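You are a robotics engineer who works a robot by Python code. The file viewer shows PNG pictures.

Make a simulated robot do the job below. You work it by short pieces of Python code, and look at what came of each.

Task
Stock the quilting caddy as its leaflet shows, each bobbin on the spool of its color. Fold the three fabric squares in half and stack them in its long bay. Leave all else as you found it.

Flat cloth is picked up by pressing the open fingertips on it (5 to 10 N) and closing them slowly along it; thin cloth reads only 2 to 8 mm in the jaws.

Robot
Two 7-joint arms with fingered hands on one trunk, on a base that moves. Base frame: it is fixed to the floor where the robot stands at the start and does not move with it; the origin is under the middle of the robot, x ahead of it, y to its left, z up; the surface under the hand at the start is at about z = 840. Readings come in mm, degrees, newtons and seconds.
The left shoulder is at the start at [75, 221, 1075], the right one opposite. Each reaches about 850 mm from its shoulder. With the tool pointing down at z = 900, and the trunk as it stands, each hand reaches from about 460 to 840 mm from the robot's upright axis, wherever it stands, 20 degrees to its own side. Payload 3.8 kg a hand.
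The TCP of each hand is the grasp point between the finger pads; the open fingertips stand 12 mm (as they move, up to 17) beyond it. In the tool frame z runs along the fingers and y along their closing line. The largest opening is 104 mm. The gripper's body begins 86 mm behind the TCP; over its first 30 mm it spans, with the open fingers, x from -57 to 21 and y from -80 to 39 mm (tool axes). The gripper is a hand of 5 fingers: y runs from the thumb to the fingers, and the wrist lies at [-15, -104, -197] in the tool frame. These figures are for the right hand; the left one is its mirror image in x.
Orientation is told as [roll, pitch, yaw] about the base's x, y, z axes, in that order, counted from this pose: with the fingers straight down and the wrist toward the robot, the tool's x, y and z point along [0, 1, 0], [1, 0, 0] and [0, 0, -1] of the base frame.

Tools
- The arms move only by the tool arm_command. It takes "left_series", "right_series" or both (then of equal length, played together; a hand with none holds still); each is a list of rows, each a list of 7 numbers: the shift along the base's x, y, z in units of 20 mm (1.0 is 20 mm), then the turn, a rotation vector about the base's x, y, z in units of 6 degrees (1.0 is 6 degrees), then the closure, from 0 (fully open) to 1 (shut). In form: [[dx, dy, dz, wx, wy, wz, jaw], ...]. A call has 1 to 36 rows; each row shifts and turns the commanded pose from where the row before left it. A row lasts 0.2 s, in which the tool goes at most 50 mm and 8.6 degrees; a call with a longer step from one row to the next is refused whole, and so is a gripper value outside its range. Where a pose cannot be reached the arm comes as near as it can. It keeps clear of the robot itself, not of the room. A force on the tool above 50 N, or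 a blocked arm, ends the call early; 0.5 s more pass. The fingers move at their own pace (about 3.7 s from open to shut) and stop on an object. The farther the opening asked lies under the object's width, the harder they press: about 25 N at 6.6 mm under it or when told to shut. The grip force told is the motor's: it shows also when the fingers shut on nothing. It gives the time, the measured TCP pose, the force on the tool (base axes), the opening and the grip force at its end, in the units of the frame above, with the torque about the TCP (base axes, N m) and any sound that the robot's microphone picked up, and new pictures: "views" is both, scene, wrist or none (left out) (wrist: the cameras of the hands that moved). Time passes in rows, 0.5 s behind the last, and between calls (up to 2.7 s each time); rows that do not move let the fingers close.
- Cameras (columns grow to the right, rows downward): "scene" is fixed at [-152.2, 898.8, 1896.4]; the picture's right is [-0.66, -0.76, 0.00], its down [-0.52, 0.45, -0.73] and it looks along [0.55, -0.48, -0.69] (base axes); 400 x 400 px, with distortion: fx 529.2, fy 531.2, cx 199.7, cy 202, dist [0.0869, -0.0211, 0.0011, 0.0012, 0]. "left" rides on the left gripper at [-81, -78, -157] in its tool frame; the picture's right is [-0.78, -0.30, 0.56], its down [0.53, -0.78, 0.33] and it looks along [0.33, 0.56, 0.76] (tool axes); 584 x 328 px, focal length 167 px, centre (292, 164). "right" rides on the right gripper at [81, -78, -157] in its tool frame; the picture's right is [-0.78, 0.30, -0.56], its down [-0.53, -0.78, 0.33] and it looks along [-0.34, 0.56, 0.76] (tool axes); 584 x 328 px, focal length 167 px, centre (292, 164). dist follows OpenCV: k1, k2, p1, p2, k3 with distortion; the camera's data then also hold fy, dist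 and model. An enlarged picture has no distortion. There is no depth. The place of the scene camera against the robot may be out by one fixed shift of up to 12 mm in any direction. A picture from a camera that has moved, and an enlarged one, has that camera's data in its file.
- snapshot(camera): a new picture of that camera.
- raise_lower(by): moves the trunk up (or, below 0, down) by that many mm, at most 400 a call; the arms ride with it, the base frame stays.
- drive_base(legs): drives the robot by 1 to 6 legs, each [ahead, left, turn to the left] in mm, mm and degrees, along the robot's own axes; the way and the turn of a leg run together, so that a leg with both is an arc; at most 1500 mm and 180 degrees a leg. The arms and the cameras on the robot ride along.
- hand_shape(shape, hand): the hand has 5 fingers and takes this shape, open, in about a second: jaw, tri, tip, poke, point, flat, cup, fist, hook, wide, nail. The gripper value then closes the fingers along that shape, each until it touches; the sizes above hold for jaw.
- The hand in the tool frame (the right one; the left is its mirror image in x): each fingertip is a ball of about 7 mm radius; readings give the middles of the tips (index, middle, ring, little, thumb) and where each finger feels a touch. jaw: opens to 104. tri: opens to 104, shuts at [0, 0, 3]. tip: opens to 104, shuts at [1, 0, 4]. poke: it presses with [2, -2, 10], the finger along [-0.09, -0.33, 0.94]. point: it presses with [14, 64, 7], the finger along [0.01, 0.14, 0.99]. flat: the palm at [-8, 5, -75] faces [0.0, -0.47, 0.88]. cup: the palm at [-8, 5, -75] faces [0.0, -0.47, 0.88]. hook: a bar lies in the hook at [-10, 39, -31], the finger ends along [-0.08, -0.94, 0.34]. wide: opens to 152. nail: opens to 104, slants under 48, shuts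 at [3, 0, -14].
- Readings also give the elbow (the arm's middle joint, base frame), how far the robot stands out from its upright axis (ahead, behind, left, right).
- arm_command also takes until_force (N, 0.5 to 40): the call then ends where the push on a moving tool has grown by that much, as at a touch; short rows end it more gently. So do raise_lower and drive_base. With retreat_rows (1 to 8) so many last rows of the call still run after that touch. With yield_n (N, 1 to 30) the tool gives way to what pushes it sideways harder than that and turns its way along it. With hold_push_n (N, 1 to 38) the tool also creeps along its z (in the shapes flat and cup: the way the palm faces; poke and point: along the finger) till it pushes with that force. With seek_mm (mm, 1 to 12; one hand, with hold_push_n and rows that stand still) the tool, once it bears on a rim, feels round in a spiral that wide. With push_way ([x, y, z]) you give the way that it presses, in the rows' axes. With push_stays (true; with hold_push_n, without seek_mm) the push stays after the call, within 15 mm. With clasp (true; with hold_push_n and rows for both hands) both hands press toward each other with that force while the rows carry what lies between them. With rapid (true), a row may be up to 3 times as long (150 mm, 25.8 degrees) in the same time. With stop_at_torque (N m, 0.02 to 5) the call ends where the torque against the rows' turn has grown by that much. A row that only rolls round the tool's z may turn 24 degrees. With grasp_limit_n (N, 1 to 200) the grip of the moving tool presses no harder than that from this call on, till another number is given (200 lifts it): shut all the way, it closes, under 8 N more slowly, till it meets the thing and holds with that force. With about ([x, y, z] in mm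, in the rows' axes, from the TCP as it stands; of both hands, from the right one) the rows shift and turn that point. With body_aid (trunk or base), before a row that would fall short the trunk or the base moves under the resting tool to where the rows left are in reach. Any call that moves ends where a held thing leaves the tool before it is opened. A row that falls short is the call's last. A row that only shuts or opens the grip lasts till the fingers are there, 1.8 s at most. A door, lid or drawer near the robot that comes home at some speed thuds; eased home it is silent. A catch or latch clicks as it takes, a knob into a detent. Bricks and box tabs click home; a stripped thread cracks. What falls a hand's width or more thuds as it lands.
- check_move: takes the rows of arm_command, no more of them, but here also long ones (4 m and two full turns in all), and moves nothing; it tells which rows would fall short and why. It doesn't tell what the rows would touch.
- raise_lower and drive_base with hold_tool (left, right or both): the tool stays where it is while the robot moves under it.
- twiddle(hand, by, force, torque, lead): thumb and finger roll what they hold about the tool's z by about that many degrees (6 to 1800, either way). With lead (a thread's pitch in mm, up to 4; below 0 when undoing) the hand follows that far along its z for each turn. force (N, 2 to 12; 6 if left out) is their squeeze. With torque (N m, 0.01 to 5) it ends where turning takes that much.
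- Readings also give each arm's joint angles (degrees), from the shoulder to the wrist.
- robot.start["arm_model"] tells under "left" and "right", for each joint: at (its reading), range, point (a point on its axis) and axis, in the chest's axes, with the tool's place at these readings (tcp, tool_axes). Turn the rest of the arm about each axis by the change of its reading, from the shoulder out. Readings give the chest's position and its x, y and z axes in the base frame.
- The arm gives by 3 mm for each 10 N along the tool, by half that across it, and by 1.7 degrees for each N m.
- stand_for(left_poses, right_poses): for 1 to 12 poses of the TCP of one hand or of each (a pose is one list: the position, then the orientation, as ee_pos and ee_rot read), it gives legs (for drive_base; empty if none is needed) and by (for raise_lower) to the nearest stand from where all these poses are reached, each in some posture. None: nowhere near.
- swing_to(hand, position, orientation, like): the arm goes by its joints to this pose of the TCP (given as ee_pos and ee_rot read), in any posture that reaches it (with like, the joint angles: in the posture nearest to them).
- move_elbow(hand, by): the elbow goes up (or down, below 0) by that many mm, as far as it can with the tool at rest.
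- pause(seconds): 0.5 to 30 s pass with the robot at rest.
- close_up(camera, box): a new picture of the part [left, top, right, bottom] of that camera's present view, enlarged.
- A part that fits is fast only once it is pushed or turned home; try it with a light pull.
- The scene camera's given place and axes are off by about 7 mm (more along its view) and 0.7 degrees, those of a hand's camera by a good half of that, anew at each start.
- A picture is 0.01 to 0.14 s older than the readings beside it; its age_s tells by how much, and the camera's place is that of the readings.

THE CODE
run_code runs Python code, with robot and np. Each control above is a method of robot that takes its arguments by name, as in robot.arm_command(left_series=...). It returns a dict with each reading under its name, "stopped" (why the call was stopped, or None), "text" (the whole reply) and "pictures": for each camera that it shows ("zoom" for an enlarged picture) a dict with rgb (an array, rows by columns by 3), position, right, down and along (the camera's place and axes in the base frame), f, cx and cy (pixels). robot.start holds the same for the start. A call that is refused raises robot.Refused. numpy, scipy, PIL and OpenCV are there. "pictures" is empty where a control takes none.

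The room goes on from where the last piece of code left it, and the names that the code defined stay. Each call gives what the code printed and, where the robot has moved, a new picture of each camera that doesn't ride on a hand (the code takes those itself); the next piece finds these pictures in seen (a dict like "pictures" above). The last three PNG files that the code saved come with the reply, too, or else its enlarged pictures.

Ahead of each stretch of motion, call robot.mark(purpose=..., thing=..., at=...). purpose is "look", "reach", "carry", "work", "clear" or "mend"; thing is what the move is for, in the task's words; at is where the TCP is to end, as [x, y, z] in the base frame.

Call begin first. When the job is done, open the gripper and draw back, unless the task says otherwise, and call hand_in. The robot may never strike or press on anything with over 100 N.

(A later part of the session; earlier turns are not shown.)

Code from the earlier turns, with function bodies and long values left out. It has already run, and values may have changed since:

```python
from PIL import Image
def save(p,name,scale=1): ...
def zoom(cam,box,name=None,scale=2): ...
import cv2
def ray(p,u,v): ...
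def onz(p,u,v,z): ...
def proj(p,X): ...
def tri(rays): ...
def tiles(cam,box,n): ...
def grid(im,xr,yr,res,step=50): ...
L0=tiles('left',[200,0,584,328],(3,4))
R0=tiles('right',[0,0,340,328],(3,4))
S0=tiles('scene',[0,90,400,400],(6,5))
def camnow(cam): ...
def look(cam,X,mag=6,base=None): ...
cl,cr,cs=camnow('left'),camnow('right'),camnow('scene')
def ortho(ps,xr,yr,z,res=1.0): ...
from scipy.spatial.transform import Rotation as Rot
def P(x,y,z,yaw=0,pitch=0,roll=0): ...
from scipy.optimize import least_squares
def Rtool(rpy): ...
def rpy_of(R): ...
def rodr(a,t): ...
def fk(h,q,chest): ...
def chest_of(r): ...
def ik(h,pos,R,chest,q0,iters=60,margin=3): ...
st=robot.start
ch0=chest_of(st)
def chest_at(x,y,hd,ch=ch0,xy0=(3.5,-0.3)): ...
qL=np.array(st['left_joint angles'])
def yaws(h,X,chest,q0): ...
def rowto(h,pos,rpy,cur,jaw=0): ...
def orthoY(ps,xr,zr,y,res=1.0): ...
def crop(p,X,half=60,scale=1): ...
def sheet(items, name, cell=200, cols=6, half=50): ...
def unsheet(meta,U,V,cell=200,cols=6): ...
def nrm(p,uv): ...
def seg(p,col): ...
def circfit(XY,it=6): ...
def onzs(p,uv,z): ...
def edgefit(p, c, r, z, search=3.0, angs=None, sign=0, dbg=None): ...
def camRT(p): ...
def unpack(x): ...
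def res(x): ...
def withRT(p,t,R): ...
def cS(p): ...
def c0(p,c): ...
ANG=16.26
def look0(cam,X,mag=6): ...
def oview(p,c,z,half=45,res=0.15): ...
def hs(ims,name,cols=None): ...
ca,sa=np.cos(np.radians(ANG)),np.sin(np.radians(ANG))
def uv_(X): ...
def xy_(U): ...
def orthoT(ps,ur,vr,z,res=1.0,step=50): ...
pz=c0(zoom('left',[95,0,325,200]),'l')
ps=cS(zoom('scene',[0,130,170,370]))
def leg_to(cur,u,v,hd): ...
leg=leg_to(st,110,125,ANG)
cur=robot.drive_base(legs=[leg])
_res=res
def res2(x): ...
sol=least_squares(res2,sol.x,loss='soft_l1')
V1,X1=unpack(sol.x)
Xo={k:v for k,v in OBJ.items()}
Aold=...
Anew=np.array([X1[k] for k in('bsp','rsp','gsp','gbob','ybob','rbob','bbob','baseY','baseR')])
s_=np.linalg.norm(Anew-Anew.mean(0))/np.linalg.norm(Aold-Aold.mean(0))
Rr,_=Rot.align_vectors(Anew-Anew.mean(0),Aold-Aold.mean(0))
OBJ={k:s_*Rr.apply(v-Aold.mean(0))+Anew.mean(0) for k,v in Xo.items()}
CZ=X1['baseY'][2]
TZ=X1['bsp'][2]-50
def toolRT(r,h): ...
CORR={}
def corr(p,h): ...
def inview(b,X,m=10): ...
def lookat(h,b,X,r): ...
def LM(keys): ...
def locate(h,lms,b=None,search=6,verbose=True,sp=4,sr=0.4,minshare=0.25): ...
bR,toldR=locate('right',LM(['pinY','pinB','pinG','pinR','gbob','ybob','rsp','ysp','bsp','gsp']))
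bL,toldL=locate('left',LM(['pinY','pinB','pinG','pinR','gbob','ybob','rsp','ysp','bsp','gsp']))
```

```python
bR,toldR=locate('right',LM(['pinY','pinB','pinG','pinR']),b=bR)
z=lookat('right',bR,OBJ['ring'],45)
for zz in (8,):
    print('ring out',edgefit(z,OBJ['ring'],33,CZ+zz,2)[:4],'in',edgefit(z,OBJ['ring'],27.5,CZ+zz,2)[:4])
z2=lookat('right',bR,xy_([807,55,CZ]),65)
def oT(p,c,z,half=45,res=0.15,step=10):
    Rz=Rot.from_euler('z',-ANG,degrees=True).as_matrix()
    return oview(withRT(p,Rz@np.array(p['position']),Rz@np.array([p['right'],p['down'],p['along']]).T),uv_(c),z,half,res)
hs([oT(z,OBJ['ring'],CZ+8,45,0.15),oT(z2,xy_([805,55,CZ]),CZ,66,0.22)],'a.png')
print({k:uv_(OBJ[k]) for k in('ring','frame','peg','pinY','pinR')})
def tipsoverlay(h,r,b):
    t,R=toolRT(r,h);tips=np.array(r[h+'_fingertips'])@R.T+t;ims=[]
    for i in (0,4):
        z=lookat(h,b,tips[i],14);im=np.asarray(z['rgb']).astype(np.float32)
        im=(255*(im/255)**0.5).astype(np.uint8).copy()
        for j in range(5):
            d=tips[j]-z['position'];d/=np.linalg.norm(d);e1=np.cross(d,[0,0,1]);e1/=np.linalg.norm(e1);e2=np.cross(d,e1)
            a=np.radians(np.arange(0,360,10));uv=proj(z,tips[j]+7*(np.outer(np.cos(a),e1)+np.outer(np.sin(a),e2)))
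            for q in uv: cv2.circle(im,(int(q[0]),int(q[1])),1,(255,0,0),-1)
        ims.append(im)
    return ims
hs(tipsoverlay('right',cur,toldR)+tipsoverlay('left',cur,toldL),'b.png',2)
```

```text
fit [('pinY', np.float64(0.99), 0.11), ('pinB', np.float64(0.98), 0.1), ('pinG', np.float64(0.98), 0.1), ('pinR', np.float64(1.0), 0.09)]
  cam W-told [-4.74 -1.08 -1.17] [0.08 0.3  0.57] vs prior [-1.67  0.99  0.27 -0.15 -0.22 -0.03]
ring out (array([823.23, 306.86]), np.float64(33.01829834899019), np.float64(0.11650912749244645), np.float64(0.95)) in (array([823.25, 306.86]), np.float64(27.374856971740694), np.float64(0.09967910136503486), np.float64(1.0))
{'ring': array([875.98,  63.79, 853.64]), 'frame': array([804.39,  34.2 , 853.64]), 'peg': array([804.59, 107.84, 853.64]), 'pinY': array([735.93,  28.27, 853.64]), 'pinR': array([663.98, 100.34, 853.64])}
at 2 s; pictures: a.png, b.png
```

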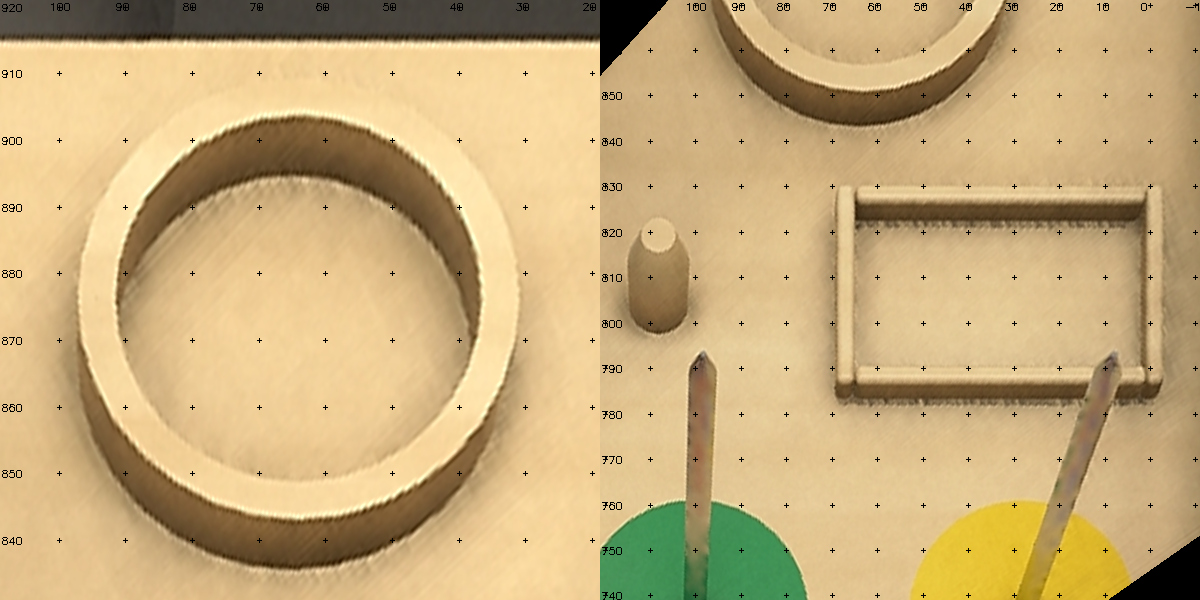

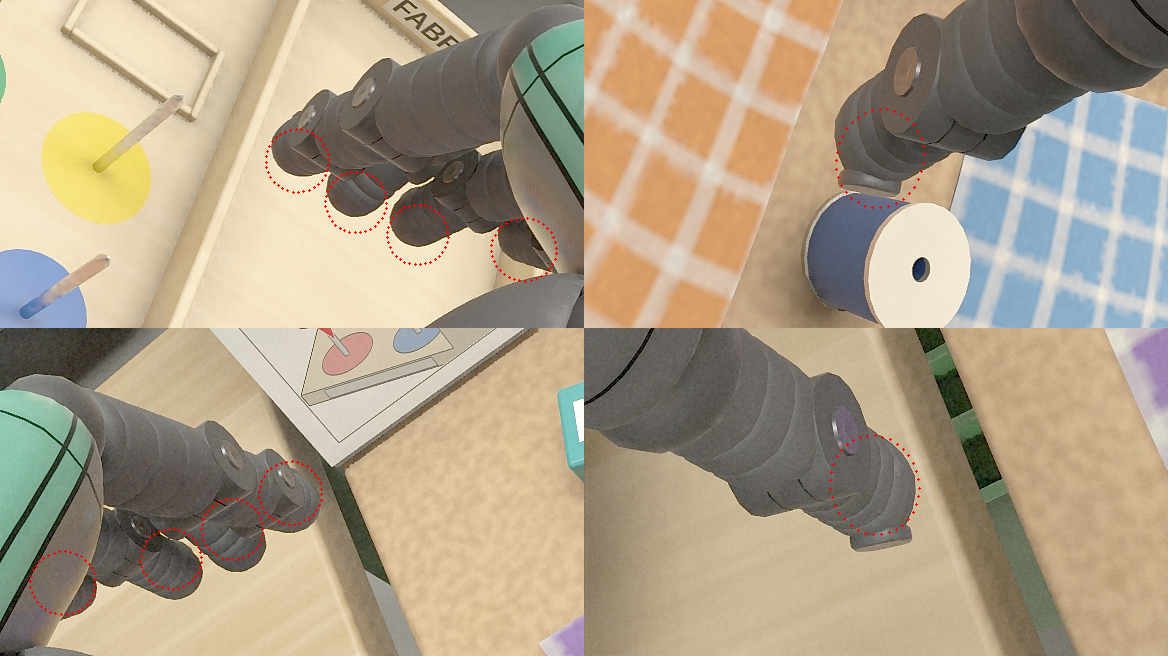

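```python
OBJ['ring'][:2]=[823.25,306.86];OBJ['frame']=xy_([804.7,34.3,CZ]);OBJ['peg']=xy_([804.6,108.1,CZ])
# mount of each camera in its tool frame, fitted to the fingertips
MOUNT={}
for h,told,(dr,dd) in(('right',toldR,(-0.3,3.1)),('left',toldL,(-0.4,-2.6))):
    tt,Rt=toolRT(cur,h);tc,Rc=camRT(told)
    Rn=Rc@CORR[h][1];F=tt+Rt@np.array([0,20,3.]);r_=F-tc
    shift=Rc[:,0]*dr+Rc[:,1]*dd-(Rn@Rc.T@r_-r_)
    MOUNT[h]=[Rt.T@(tc+shift-tt),Rt.T@Rn]
    print(h,Rt.T@(tc-tt),MOUNT[h][0])
def tool_in_W(h,b):
    tc,Rc=camRT(b);Rt=Rc@MOUNT[h][1].T;return tc-Rt@MOUNT[h][0],Rt
def cam_prior(h,r=None,off=None):
    tt,Rt=toolRT(r or cur,h);o=OFF[h] if off is None else off
    return withRT(camnow(h),tt+o+Rt@MOUNT[h][0],Rt@MOUNT[h][1])
OFF={}
for h,b in(('right',bR),('left',bL)):
    t,R=tool_in_W(h,b);OFF[h]=t-np.array(cur[h+'_ee_pos']);print(h,'W-told',OFF[h],rpy_of(R),cur[h+'_ee_rot'])
JAW={'left':0.0,'right':0.0}
from scipy.spatial.transform import Slerp
def path(h,wps,r=None,vmax=40,wmax=7.5,blend=30,n=None,acc=12,jaw0=None):
    # wps: (pos, rpy or None, jaw or None); rounded corners, eased ends
    r=r or cur;p0,R0=toolRT(r,h)
    Ps=[p0];Rs=[R0];Js=[JAW[h] if jaw0 is None else jaw0]
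    for w in wps:
        Ps.append(np.array(w[0],float));Rs.append(Rs[-1] if len(w)<2 or w[1] is None else Rtool(w[1]));Js.append(Js[-1] if len(w)<3 or w[2] is None else w[2])
    Ps=np.array(Ps);rv=[Rot.from_matrix(R@R0.T).as_rotvec() for R in Rs]
    L=[max(np.linalg.norm(Ps[i+1]-Ps[i]),np.degrees(np.linalg.norm(Rot.from_matrix(Rs[i+1]@Rs[i].T).as_rotvec()))*vmax/wmax,1e-3) for i in range(len(Ps)-1)]
    S=np.r_[0,np.cumsum(L)];Y=np.c_[Ps,rv,Js]
    def lin(s): return np.stack([np.interp(s,S,Y[:,k]) for k in range(7)],-1)
    def ev(s):
        b=min(blend,s,S[-1]-s);return lin(np.linspace(s-b,s+b,21)).mean(0)
    if n is None:
        D=S[-1];T=D/vmax+vmax/acc if D>vmax**2/acc else 2*np.sqrt(D/acc);n=max(int(np.ceil(T)),1)
    D=S[-1];ta=min(vmax/acc,n/2);v=D/(n-ta);tt=np.arange(n+1.)
    s=np.where(tt<ta,v*tt**2/(2*ta),np.where(tt>n-ta,D-v*(n-tt)**2/(2*ta),v*(tt-ta/2)))
    E=np.array([ev(x) for x in s]);rows=[]
    for i in range(n):
        w=(Rot.from_rotvec(E[i+1,3:6])*Rot.from_rotvec(E[i,3:6]).inv()).as_rotvec()
        rows.append([float(x) for x in np.r_[(E[i+1,:3]-E[i,:3])/20,np.degrees(w)/6,np.clip(E[i+1,6],0,1)]])
    return rows
def show(r,hands=('left','right')):
    print('t',r['time_s'],'stopped',r['stopped'],{k:v for k,v in r.items() if 'sound' in k or 'heard' in k})
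    for h in hands:
        if h+'_ee_pos' in r: print(' ',h,r[h+'_ee_pos'],r[h+'_ee_rot'],'F',r[h+'_ft_force'],'open',r[h+'_opening'],'grip',r[h+'_grip_force'],'elbow',r[h+'_elbow'],'q',r[h+'_joint angles'])
    known=('time_s','left_','right_','trunk travel','robot x','stands out','chest ')
    for l in r['text'].split('\n'):
        if not l.startswith(known) or 'touch' in l or 'mean' in l: print('  *',l)
def cmd(quiet=False,**kw):
    global cur
    r=robot.arm_command(**kw);cur={**cur,**r}
    hs_=[h for h in('left','right') if h+'_series' in kw]
    for h in hs_: JAW[h]=kw[h+'_series'][-1][6]
    if not quiet: show(r,hs_)
    return r
def go(h,wps,check=True,extra={},**kw):
    rows=path(h,wps,**kw)
    if check:
        t=robot.check_move(**{h+'_series':rows})['text']
        if not t.startswith('every row'): print('CHECK:',t);raise RuntimeError('not in reach')
    return cmd(**{h+'_series':rows},**extra)
def chk(h,wps,**kw):
    rows=path(h,wps,**kw);print(len(rows),robot.check_move(**{h+'_series':rows})['text'].split('\n')[0])
def chk2(h,poses):
    rows=[];r={h+'_ee_pos':cur[h+'_ee_pos'],h+'_ee_rot':cur[h+'_ee_rot']}
    for pos,rpy in poses:
        rows.append([float(x) for x in rowto(h,pos,rpy,r)]);r={h+'_ee_pos':pos,h+'_ee_rot':rpy}
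    print(robot.check_move(**{h+'_series':rows})['text'].split('\n')[0])
C=OBJ['cush'];Rg=OBJ['ring']
print(C,Rg)
chk2('right',[(C+[0,0,100],[0,0,0]),(C+[0,0,26],[0,0,0]),(C+[0,0,130],[0,0,0]),(Rg+[0,0,110]-OFF['right'],[0,0,29]),(Rg+[0,0,26]-OFF['right'],[0,0,29])])
chk2('left',[(OBJ['box']+[0,0,80],[0,0,-2.6]),(OBJ['box']+[0,0,15],[0,0,-2.6]),(xy_([640,300,1000]),[0,0,10]),(xy_([700,40,1000]),[0,0,ANG]),(OBJ['frame']+[0,0,100],[0,0,ANG]),(OBJ['frame']+[0,0,15],[0,0,ANG])])
```

```text
right [  81.74  -78.2  -157.02] [  79.11  -80.81 -156.36]
left [ -81.11  -78.59 -156.97] [ -81.65  -75.39 -158.98]
right W-told [-3.01  2.3  -0.63] [-0.16 -0.05 15.15] [-0.2, -0.1, 15.1]
left W-told [-1.19 -0.89 -0.32] [-0.18 -0.25 15.77] [-0.1, -0.3, 15.8]
[ 737.58 -150.87  837.69] [823.25 306.86 853.64]
every row is in reach
left hand would fall short: row 4, 5, 6 (row 4: the arm would meet the other arm; short by 10.0 mm and 0.0 degrees; another posture of the arm reaches the last pose; with body_aid the robot looks for a place from which the rows are in reach)
at 2 s; pictures: scene
```

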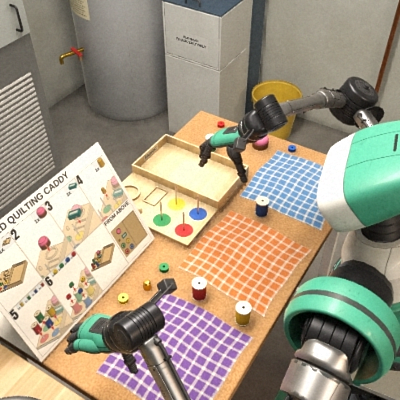

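```python
robot.mark(purpose='reach',thing='pincushion',at=[float(x) for x in C+[0,0,26]])
r=robot.hand_shape(shape='tri',hand='right');cur={**cur,**r};print(r['right_fingertips'],r['right_opening'])
T=C-OFF['right']
r=go('right',[(T+[-10,10,140],[0,0,2],0.2),(T+[0,0,70],[0,0,0],0.25)])
print(r['right_fingertips'])
save(camnow('right'),'a.png',2)
```

```text
[[8.8, 57.6, 3.5], [-8.8, 58.9, 4.1], [-25.2, -8.7, -52.3], [-36.6, -9.2, -54.4], [-0.8, -59.2, 2.5]] 102.0
t 6.5 stopped None {}
  right [740.4, -153.1, 908.2] [0.1, 0.2, 0.0] F [0.0, -0.2, 0.2] open 77.7 grip 0.1 elbow [335.9, -300.1, 1072.0] q [94.5, 82.8, -75.5, 96.1, -109.1, 63.9, -147.8]
  * right joints allow a turn about the tool's z of: [140.0, -10.0]
[[9.0, 46.5, 3.9], [-9.5, 46.2, 4.9], [-25.3, -6.7, -55.2], [-36.3, -8.0, -62.0], [0.2, -47.5, 2.9]]
at 6 s; pictures: scene, a.png
```

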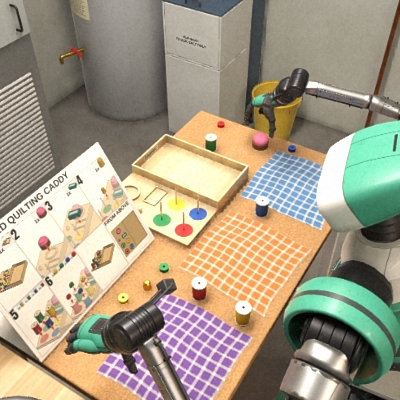

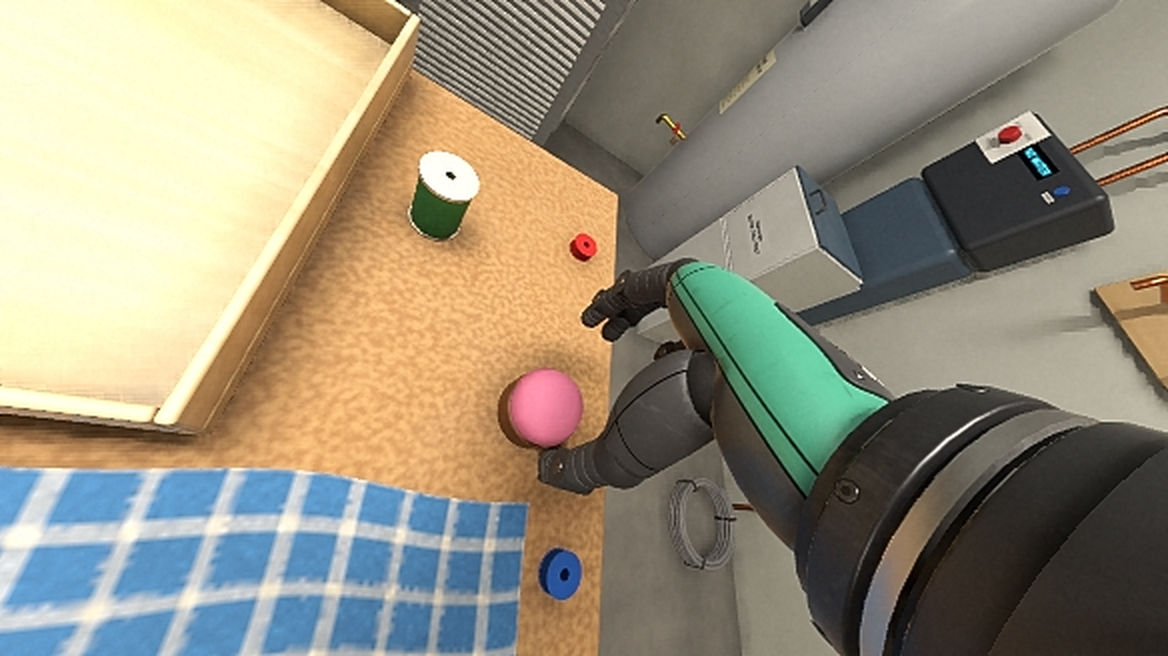

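```python
def where(h,keys,**kw):
    b,told=locate(h,LM(keys),b=cam_prior(h),**kw)
    t,R=tool_in_W(h,b);OFF[h]=t-np.array(cur[h+'_ee_pos'])
    print('  tool in W',t,rpy_of(R),'OFF',OFF[h]);return b
def facing(b,X,half=80,step=2):
    a=np.degrees(np.arctan2(b['position'][1]-X[1],b['position'][0]-X[0]));return np.arange(a-half,a+half,step)
b=where('right',['gsp','rbob','bbob'])
z=lookat('right',b,C+[0,0,15],40)
print('bottom',edgefit(z,C,25.9,TZ,3,facing(b,C,75))[:4])
print('rim',edgefit(z,C,25.9,TZ+20,2,facing(b,C,75))[:4])
def draw(z,circs,name=None,scale=2,pts=()):
    im=cv2.resize(np.asarray(z['rgb']).astype(np.uint8),None,fx=scale,fy=scale,interpolation=cv2.INTER_CUBIC)
    for X,r,col in circs:
        a=np.radians(np.arange(0,360,6));uv=proj(z,np.array(X)+np.c_[r*np.cos(a),r*np.sin(a),0*a])*scale-0.5
        for q in uv: cv2.circle(im,(int(round(q[0])),int(round(q[1]))),1,col,-1)
    for X,col in pts:
        q=proj(z,X)*scale-0.5;cv2.drawMarker(im,(int(round(q[0])),int(round(q[1]))),col,0,9,1)
    if name: Image.fromarray(im).save(name)
    return im
draw(z,[(C,25.9,(0,255,0)),(C+[0,0,20],25.9,(0,255,255))],'a.png');
```

```text
fit [('gsp', np.float64(1.0), 0.08), ('rbob', np.float64(1.0), 0.1), ('bbob', np.float64(1.0), 0.07)]
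  cam W-told [-1.99  1.96 -0.49] [ 0.55 -0.05  0.48] vs prior [ 3.18  1.93  0.76  0.43 -0.26 -0.03]
  tool in W [ 741.24 -147.75  908.11] [ 0.53 -0.06 -0.03] OFF [ 0.84  5.35 -0.09]
bottom (array([ 737.19, -150.63]), np.float64(25.9907963840329), np.float64(0.07249414836050976), np.float64(0.9733333333333334))
rim (array([ 737.64, -151.  ]), np.float64(24.904167308130308), np.float64(0.1120731752978897), np.float64(0.6933333333333334))
at 6 s; pictures: a.png
```

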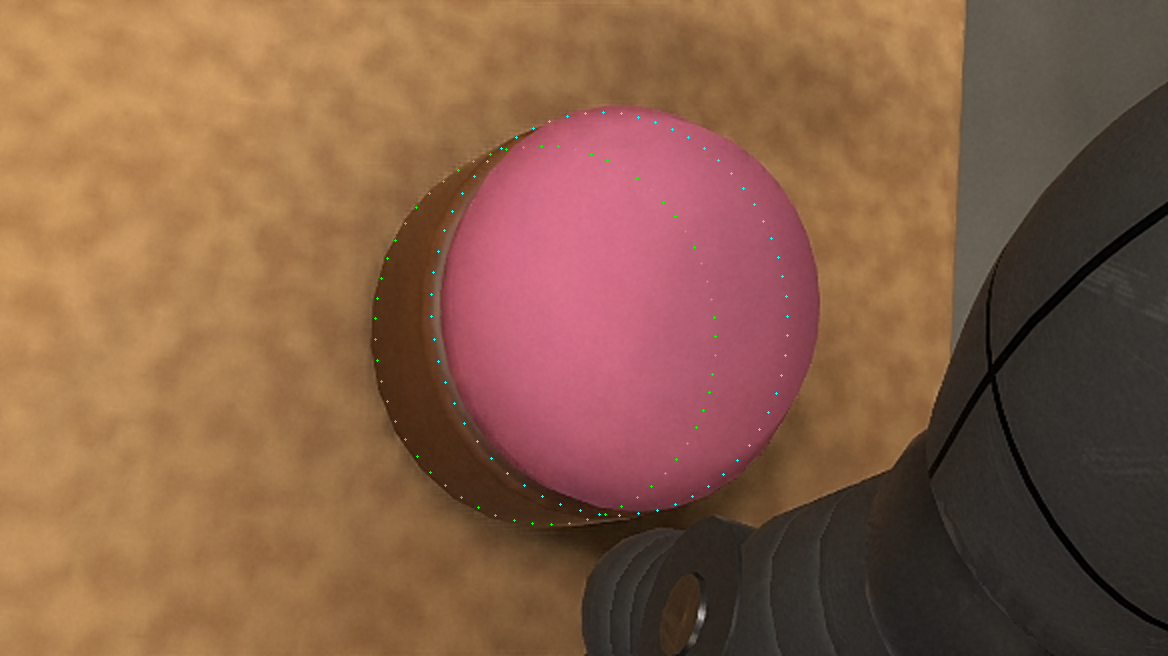

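```python
C=np.array([737.3,-150.7,TZ]);OBJ['cush']=C
T=C+[0,0,20]-OFF['right']
rows=path('right',[(T+[0,0,25],[-0.3,0,0],0.28),(T,[-0.3,0,0],0.28)],vmax=20,acc=8,blend=10)
rows+=[[0,0,0,0,0,0,0.75]]
r=cmd(right_series=rows,grasp_limit_n=12)
print(r['text'])
```

```text
t 9.6 stopped None {}
  right [737.2, -155.8, 857.8] [-0.3, -0.2, 0.1] F [0.1, 0.0, 0.3] open 42.3 grip 11.9 elbow [329.9, -302.9, 1065.9] q [89.2, 84.0, -78.2, 97.4, -112.4, 56.4, -144.7]
  * right_touch: [[8.6, 25.6, 4.2], [-6.7, 24.0, 5.9], -, -, [-0.2, -24.6, 3.6]]
  * right joints allow a turn about the tool's z of: [140.0, -10.0]
time_s: 9.6
left_ee_pos: [367.5, 672.6, 989.3]
left_ee_rot: [-0.1, -0.3, 15.8]
left_ft_force: [-0.1, 0.3, 0.0]
left_moment: [-0.04, -0.02, -0.02]
left_opening: 103.8
left_grip_force: 0.1
left_shape: jaw
left_fingertips: [[-6.0, 57.7, 3.4], [11.3, 59.5, 3.8], [27.4, 60.2, 0.3], [43.5, 56.3, -19.1], [-0.4, -59.3, 1.4]]
left_joint angles: [8.9, 64.8, 40.6, 122.9, 72.3, -97.0, 15.3]
left_elbow: [16.9, 649.9, 965.8]
right_ee_pos: [737.2, -155.8, 857.8]
right_ee_rot: [-0.3, -0.2, 0.1]
right_ft_force: [0.1, 0.0, 0.3]
right_moment: [0.0, 0.0, 0.01]
right_opening: 42.3
right_grip_force: 11.9
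right_shape: tri
right_fingertips: [[9.3, 29.6, 4.2], [-9.2, 28.9, 3.5], [-25.4, -6.4, -60.2], [-35.8, -7.0, -66.5], [1.2, -30.3, 3.8]]
right_touch: [[8.6, 25.6, 4.2], [-6.7, 24.0, 5.9], -, -, [-0.2, -24.6, 3.6]]
right_joint angles: [89.2, 84.0, -78.2, 97.4, -112.4, 56.4, -144.7]
right_elbow: [329.9, -302.9, 1065.9]
right joints allow a turn about the tool's z of: [140.0, -10.0]
trunk travel left (down, up): [-161.0, 296.0]
robot x, y, heading: [65.0, 152.0, 15.6]
stands out: [630.0, 360.0, 560.0, 570.0]
chest position: [99.2, 160.4, 1083.4]
chest axes: [[0.9377, 0.263, -0.227], [-0.2701, 0.9628, 0.0], [0.2186, 0.0613, 0.9739]]
at 10 s; pictures: scene
```

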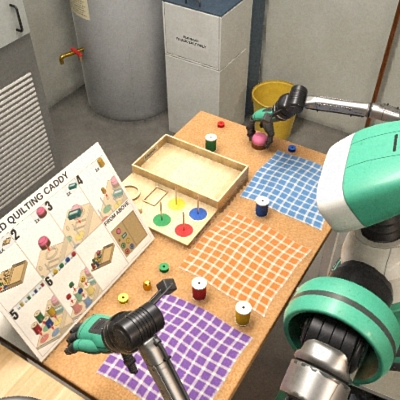

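```python
b=where('right',['gsp','rbob','bbob'])
z=lookat('right',b,C+[0,0,15],40)
c,rr,rms,sh,_=edgefit(z,C,26,TZ,3,facing(b,C,75));print(c,rr,rms,sh)
t,R=tool_in_W('right',b);HELD={'right':R.T@(np.r_[c,TZ]-t)};print('in tool',HELD)
draw(z,[(np.r_[c,TZ],26,(0,255,0)),(np.r_[c,TZ+20],26,(0,255,255))],'a.png');
```

```text
fit [('gsp', np.float64(1.0), 0.08), ('rbob', np.float64(0.96), 0.12), ('bbob', np.float64(0.99), 0.06)]
  cam W-told [-1.57  2.26 -0.37] [ 0.52 -0.01  0.41] vs prior [-0.22 -0.57 -0.14  0.4  -0.24 -0.11]
  tool in W [ 738.32 -150.09  857.36] [ 0.1  -0.44 -0.01] OFF [ 1.12  5.71 -0.44]
[ 740.05 -149.84] 25.8696520060034 0.07542028133528847 0.88
in tool {'right': array([ 0.22,  1.58, 19.69])}
at 10 s; pictures: a.png
```

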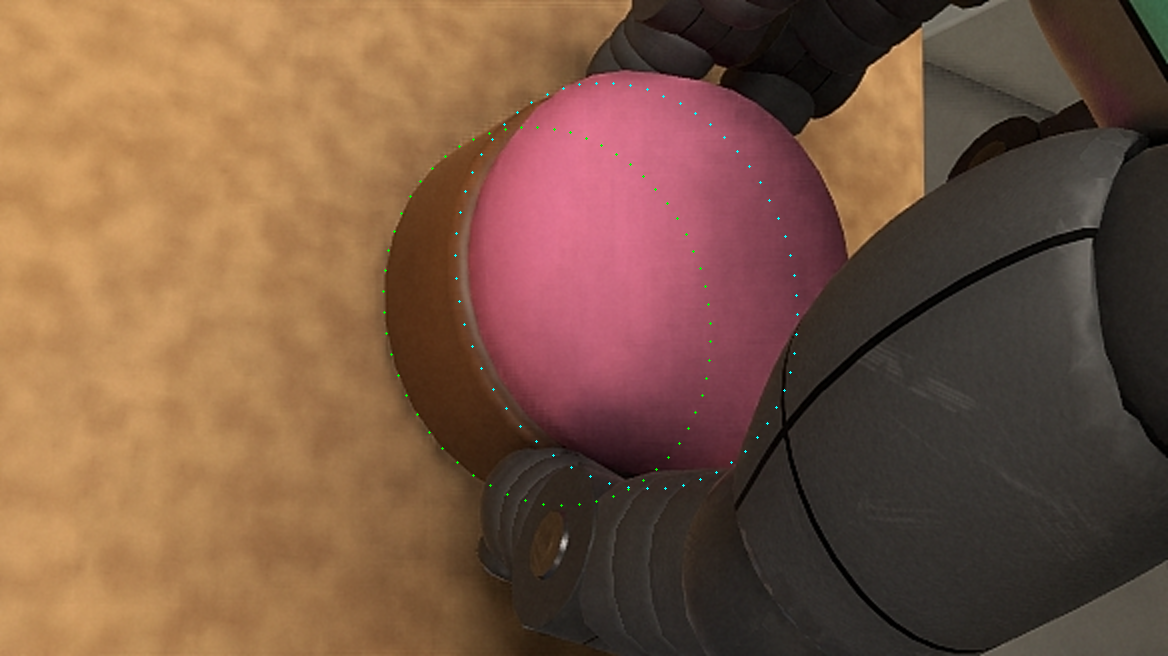

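```python
robot.mark(purpose='carry',thing='pincushion',at=[float(x) for x in Rg+[0,0,20]])
yaw=28
p0=np.array(cur['right_ee_pos']);OFF['right']=np.array([-1,4,-0.5])
T=Rg+[0,0,24]-Rtool([0,0,yaw])@HELD['right']-OFF['right']
r=go('right',[(p0+[0,0,85],None),(T+[-8,-30,50],[0,0,yaw]),(T,None)],blend=40)
print(r['right_touch'])
b=where('right',['pinY','pinB','pinG','pinR','gbob'])
save(b,'b.png',2)
def heldpos(h,b):
    t,R=tool_in_W(h,b);return t+R@HELD[h]
Hc=heldpos('right',b);z=lookat('right',b,Hc+[0,0,-5],50)
c,rr,rms,sh,_=edgefit(z,Hc,26,Hc[2],2,facing(b,Hc,70));print('held',Hc,c,rr,rms,sh)
print('ring',edgefit(z,Rg,33,CZ+8,2,facing(b,Rg,70))[:4],Rg)
draw(z,[(np.r_[c,Hc[2]],26,(0,255,0)),(Rg+[0,0,8],27.4,(255,0,0)),(Rg+[0,0,8],33,(255,0,0))],'a.png');
```

```text
t 13.7 stopped None {}
  right [823.2, 302.1, 898.6] [-0.1, -0.1, 27.7] F [-0.2, 0.3, -0.3] open 43.2 grip 12.2 elbow [477.9, 37.9, 1071.1] q [100.7, 5.4, -76.2, 33.5, -113.2, 59.8, -162.5]
  * right_touch: [[8.8, 23.7, 3.9], [-7.0, 23.9, 4.0], -, -, [-0.2, -25.1, 3.1]]
  * right joints allow a turn about the tool's z of: [30.0, 0.0]
[[8.8, 23.7, 3.9], [-7.0, 23.9, 4.0], None, None, [-0.2, -25.1, 3.1]]
  fit [('pinG', np.float64(0.67), 0.04)]
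  cam W-told [-3.24  2.65  0.13] [0.08 0.29 0.48] vs prior [-1.36  2.05  1.15  0.07  0.06 -0.02]
  tool in W [820.68 308.32 899.1 ] [-0.01 -0.09 27.68] OFF [-2.52  6.22  0.5 ]
held [822.01 309.25 879.41] [822.06 309.03] 26.023288694201216 0.08570712711653644 0.8571428571428571
ring (array([823.35, 307.1 ]), np.float64(32.946371272829424), np.float64(0.06714935375632824), np.float64(0.9714285714285714)) [823.25 306.86 853.64]
at 14 s; pictures: scene, b.png, a.png
```

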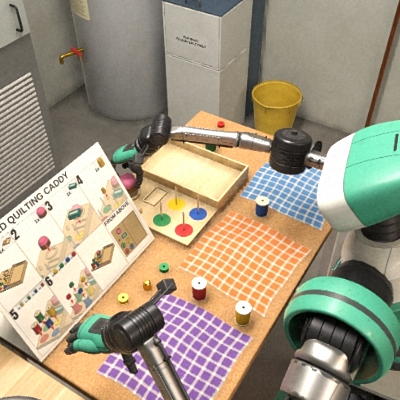

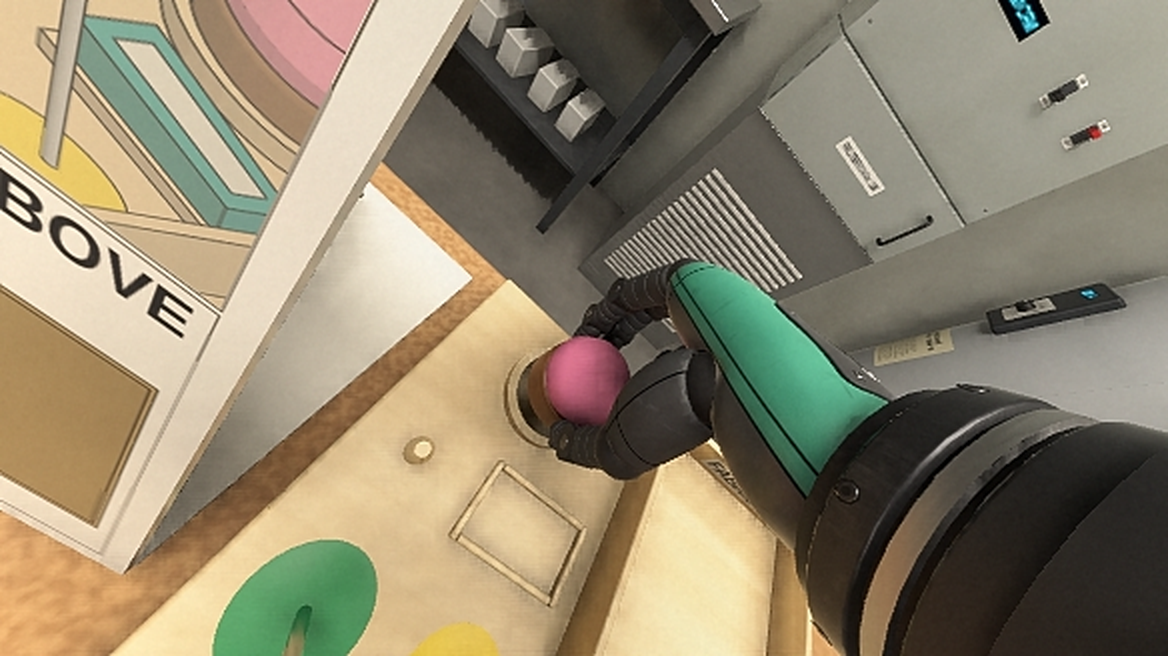

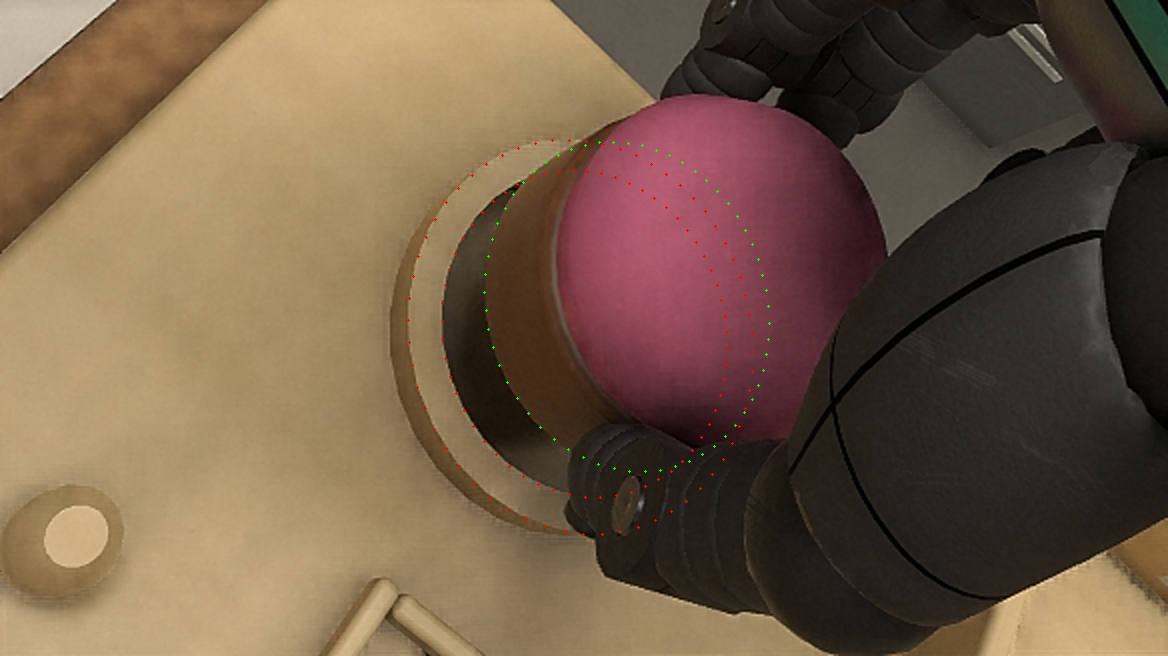

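```python
def rel(steps,jaw):
    return [[float(s[0])/20,float(s[1])/20,float(s[2])/20]+([float(x)/6 for x in s[3:6]] if len(s)>3 else [0,0,0])+[jaw] for s in steps]
def lower(h,dxy,dz,force=3,first=10,step=4,drot=(0,0,0)):
    # sideways correction over the first part, then straight down till the touch
    st_=[(dxy[0]/2,dxy[1]/2,-first/2,drot[0]/2,drot[1]/2,drot[2]/2)]*2
    rest=dz-first;n=int(np.ceil(rest/step));st_+=[(0,0,-rest/n)]*n
    return cmd(**{h+'_series':rel(st_,JAW[h])},until_force=force)
r=lower('right',(1.3,-1.9),27.5,force=3,first=8,step=3)
b=cam_prior('right');z=lookat('right',b,Rg+[0,0,10],50);draw(z,[],'a.png');print(heldpos('right',b),CZ)
```

```text
t 16.2 stopped stopped in row 9 (right hand): the force on the tool changed by as much as was asked; the commanded pose now lies on the row's line, as far along as the tool got {}
  right [825.3, 300.0, 874.1] [-0.1, -0.2, 27.7] F [-0.2, 0.0, 1.1] open 43.5 grip 11.9 elbow [477.1, 39.1, 1060.1] q [98.6, 5.4, -76.9, 32.9, -113.6, 57.3, -162.5]
  * right_touch: [[7.7, 24.1, 3.8], [-8.2, 24.1, 4.6], -, -, [0.2, -24.8, 3.0]]
  * right joints allow a turn about the tool's z of: [30.0, 0.0]
  * stopped in row 9 (right hand): the force on the tool changed by as much as was asked; the commanded pose now lies on the row's line, as far along as the tool got
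[824.16 307.14 854.92] 853.6406094514007
at 16 s; pictures: scene, a.png
```

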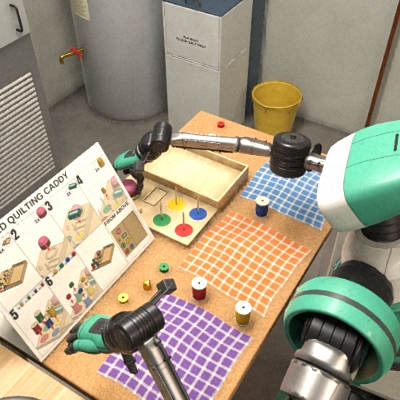

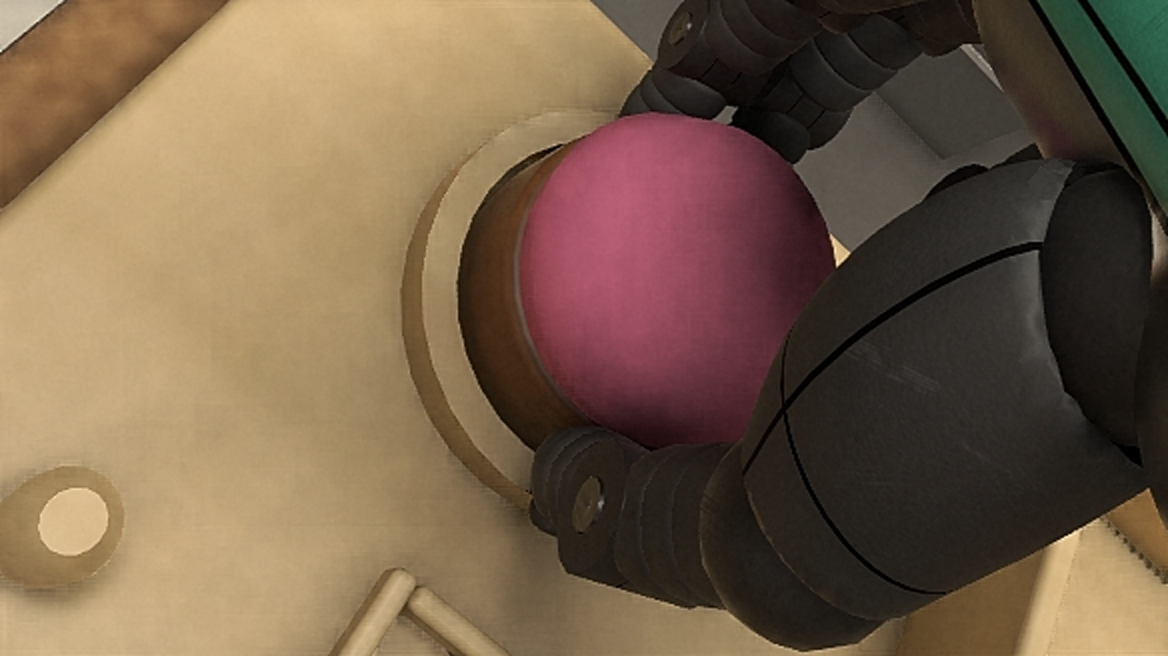

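```python
def both(wl,wr,extra={},check=True,prel=None,prer=None,**kw):
    n=max(len(path('left',wl,**kw)),len(path('right',wr,**kw)))
    L=path('left',wl,n=n,**kw);R_=path('right',wr,n=n,**kw)
    if check:
        t=robot.check_move(left_series=L,right_series=R_)['text']
        if not t.startswith('every row'): print('CHECK:',t);raise RuntimeError('not in reach')
    return cmd(left_series=L,right_series=R_,**extra)
def mark(p,t,at): robot.mark(purpose=p,thing=t,at=[round(float(x),1) for x in at])
def release(h,jaw,wps,nwait=1,extra={},**kw):
    rows=[[0,0,0,0,0,0,jaw]]*nwait+path(h,wps,jaw0=jaw,**kw)
    t=robot.check_move(**{h+'_series':rows})['text']
    if not t.startswith('every row'): print('CHECK:',t);raise RuntimeError('not in reach')
    return cmd(**{h+'_series':rows},**extra)
p0=np.array(cur['right_ee_pos']);G=OBJ['gsp']
TG=G+[0,0,95]-np.array([0,5,0])
mark('clear','pincushion',TG)
r=release('right',0.36,[(p0+[0,0,75],None),(TG+[-5,40,25],[0,0,8],0.4),(TG,[0,0,5],0.42)],blend=35)
Bx=OBJ['box'];mark('reach','needle box',Bx+[0,0,15])
r=robot.hand_shape(shape='tri',hand='left');cur={**cur,**r}
T=Bx-OFF['left']
r=go('left',[(T+[-15,5,100],[0,0,-1],0.4),(T+[0,0,55],[0,0,-2.6],0.45)])
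print(r['left_fingertips'])
b=where('left',['ybob','gbob']);z=lookat('left',b,Bx+[0,0,9],50);save(z,'a.png',2)
save(cS(look('scene',Rg+[0,0,20],5,cS(cs))),'b.png',2)
```

```text
t 20.5 stopped None {}
  right [828.4, -24.5, 933.3] [0.0, 0.3, 5.3] F [-0.1, 0.0, 0.2] open 60.3 grip 0.1 elbow [441.0, -202.0, 1072.0] q [99.4, 54.4, -74.9, 73.1, -113.3, 68.6, -150.1]
  * right joints allow a turn about the tool's z of: [80.0, -10.0]
t 23.8 stopped None {}
  left [500.3, 626.0, 892.7] [0.2, 0.1, -2.4] F [-0.1, 0.4, 0.2] open 56.1 grip 0.0 elbow [82.9, 664.9, 991.0] q [43.5, 68.6, -17.9, 108.0, 71.9, -72.1, 6.4]
  * left joints allow a turn about the tool's z of: [160.0, -170.0]
[[-9.8, 35.7, 4.5], [9.4, 34.9, 3.5], [25.1, -7.4, -54.6], [35.8, -8.1, -62.6], [0.7, -36.0, 3.0]]
  fit [('ybob', np.float64(1.0), 0.04), ('gbob', np.float64(1.0), 0.08)]
  cam W-told [0.93 0.69 0.79] [-0.39  0.32  0.45] vs prior [-0.89  2.06 -0.72 -0.08  0.02  0.26]
  tool in W [497.8  627.31 891.53] [ 0.12  0.12 -2.14] OFF [-2.5   1.31 -1.17]
at 24 s; pictures: scene, a.png, b.png
```

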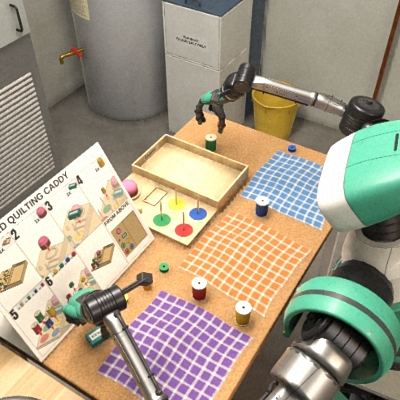

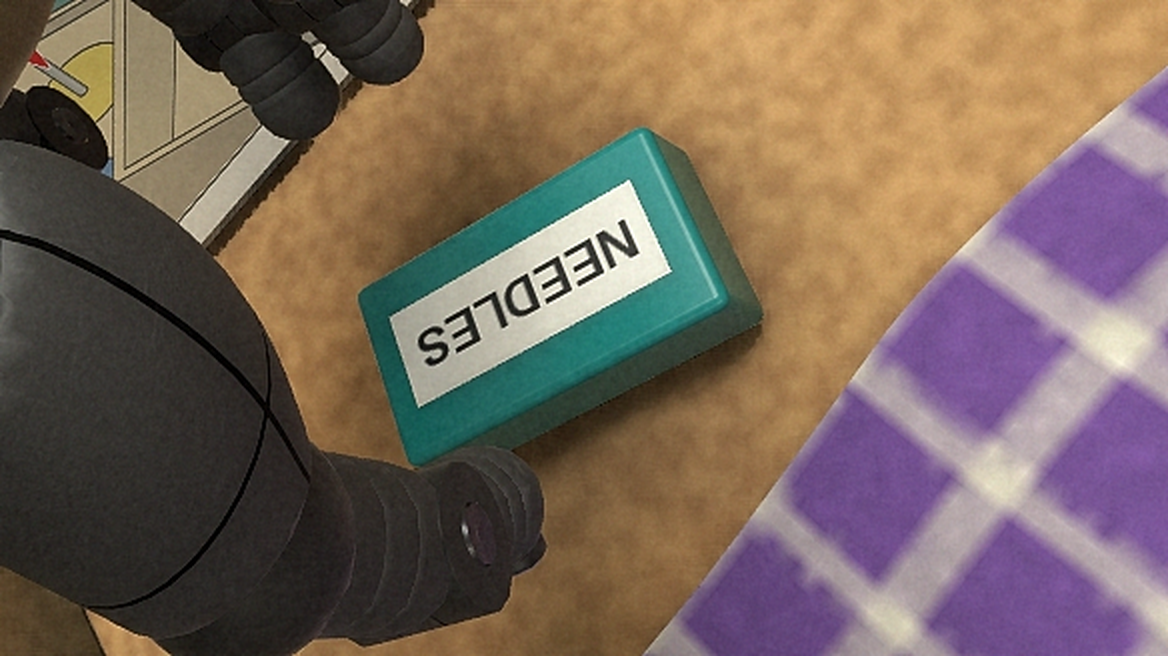

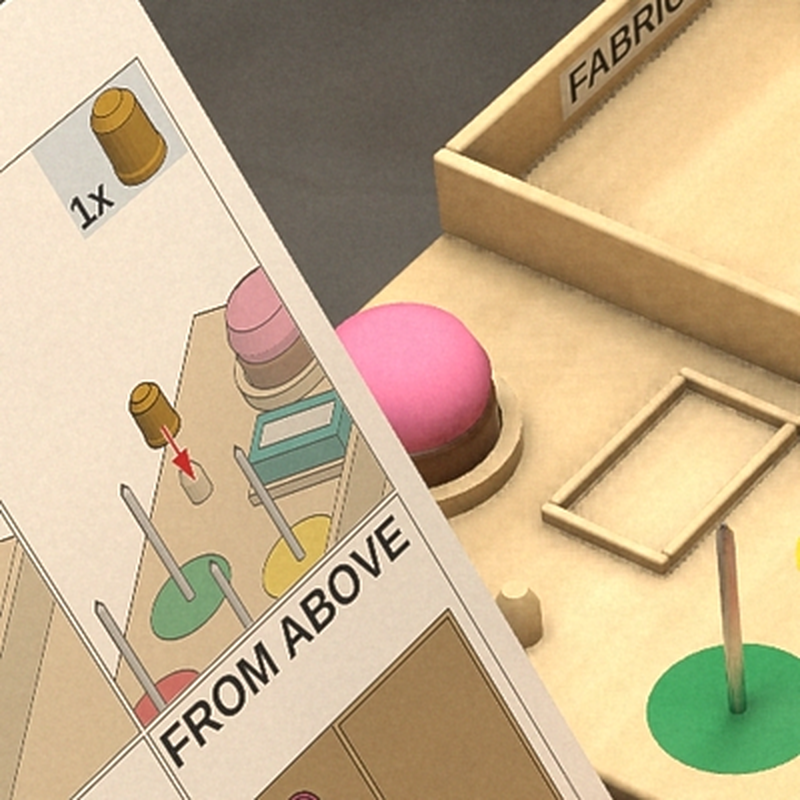

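```python
def labelpose(z,zz):
    img=np.asarray(z['rgb']).astype(np.uint8);hsv=cv2.cvtColor(img,cv2.COLOR_RGB2HSV).astype(int)
    teal=((hsv[...,0]>75)&(hsv[...,0]<100)&(hsv[...,1]>100)).astype(np.uint8)
    cs_,hi=cv2.findContours(teal,cv2.RETR_CCOMP,cv2.CHAIN_APPROX_NONE)
    holes=[c for c,h in zip(cs_,hi[0]) if h[3]>=0];c=max(holes,key=cv2.contourArea)[:,0,:]+0.5
    Q=onzs(z,c,zz)[:,:2];(cx,cy),(w,h),a=cv2.minAreaRect(Q.astype(np.float32))
    if w>h: w,h,a=h,w,a+90
    a=(a+90)%180-90
    def f(x):
        c_,s_=np.cos(np.radians(x[2])),np.sin(np.radians(x[2]));d=Q-x[:2]
        return np.maximum(np.abs(d[:,0]*c_+d[:,1]*s_)-x[3]/2,np.abs(-d[:,0]*s_+d[:,1]*c_)-x[4]/2)
    return least_squares(f,[cx,cy,a,w,h],loss='soft_l1',f_scale=0.2).x
lp=labelpose(z,TZ+18);print(lp,Bx)
print(onzs(z,np.array([(644,125),(730,302),(413,467),(357,295)])/2,TZ+18),onzs(z,np.array([(764,320),(688,155)])/2,TZ))
```

```text
[498.87 625.5   -2.6   16.54  48.67] [498.36 625.02 837.69]
[[512.36 594.98 855.69]
 [481.44 596.13 855.69]
 [484.03 654.47 855.69]
 [514.64 653.48 855.69]] [[482.06 597.12 837.69]
 [511.97 595.09 837.69]]
at 24 s; pictures: none, as the robot has not moved
```

```python
Bx=np.array([498.4,625.2,TZ]);T=Bx+[0,0,16.5]-OFF['left']
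rows=path('left',[(T+[0,0,20],[0,0,-2.8],0.5),(T,None,0.5)],vmax=20,acc=8,blend=10)+[[0,0,0,0,0,0,0.95]]
r=cmd(left_series=rows,grasp_limit_n=12);print(r['left_fingertips'])
b=where('left',['ybob','gbob']);z=lookat('left',b,Bx+[0,0,9],50);save(z,'a.png',2)
lp=labelpose(z,TZ+18);print(lp)
```

```text
t 26.4 stopped None {}
  left [500.7, 624.3, 855.4] [-0.2, -0.3, -2.9] F [0.1, 0.4, 0.1] open 27.3 grip 11.9 elbow [74.0, 663.0, 985.1] q [37.8, 68.8, -18.0, 107.9, 70.5, -66.2, 5.6]
  * left_touch: [[-9.0, 15.6, 3.7], [8.4, 15.9, 3.9], -, -, [0.0, -15.8, 3.6]]
  * left joints allow a turn about the tool's z of: [160.0, -170.0]
[[-8.9, 19.1, 3.9], [8.5, 20.9, 4.2], [24.3, -7.4, -59.7], [35.6, -7.1, -65.3], [0.3, -20.9, 3.5]]
  fit [('ybob', np.float64(1.0), 0.04), ('gbob', np.float64(0.99), 0.09)]
  cam W-told [0.75 0.74 0.55] [-0.35  0.29  0.45] vs prior [ 0.18 -0.13 -0.15 -0.04 -0.02  0.25]
  tool in W [498.09 625.73 854.06] [-0.23 -0.32 -2.65] OFF [-2.61  1.43 -1.34]
[488.43 597.66 -90.14   0.67   3.  ]
at 26 s; pictures: scene, a.png
```

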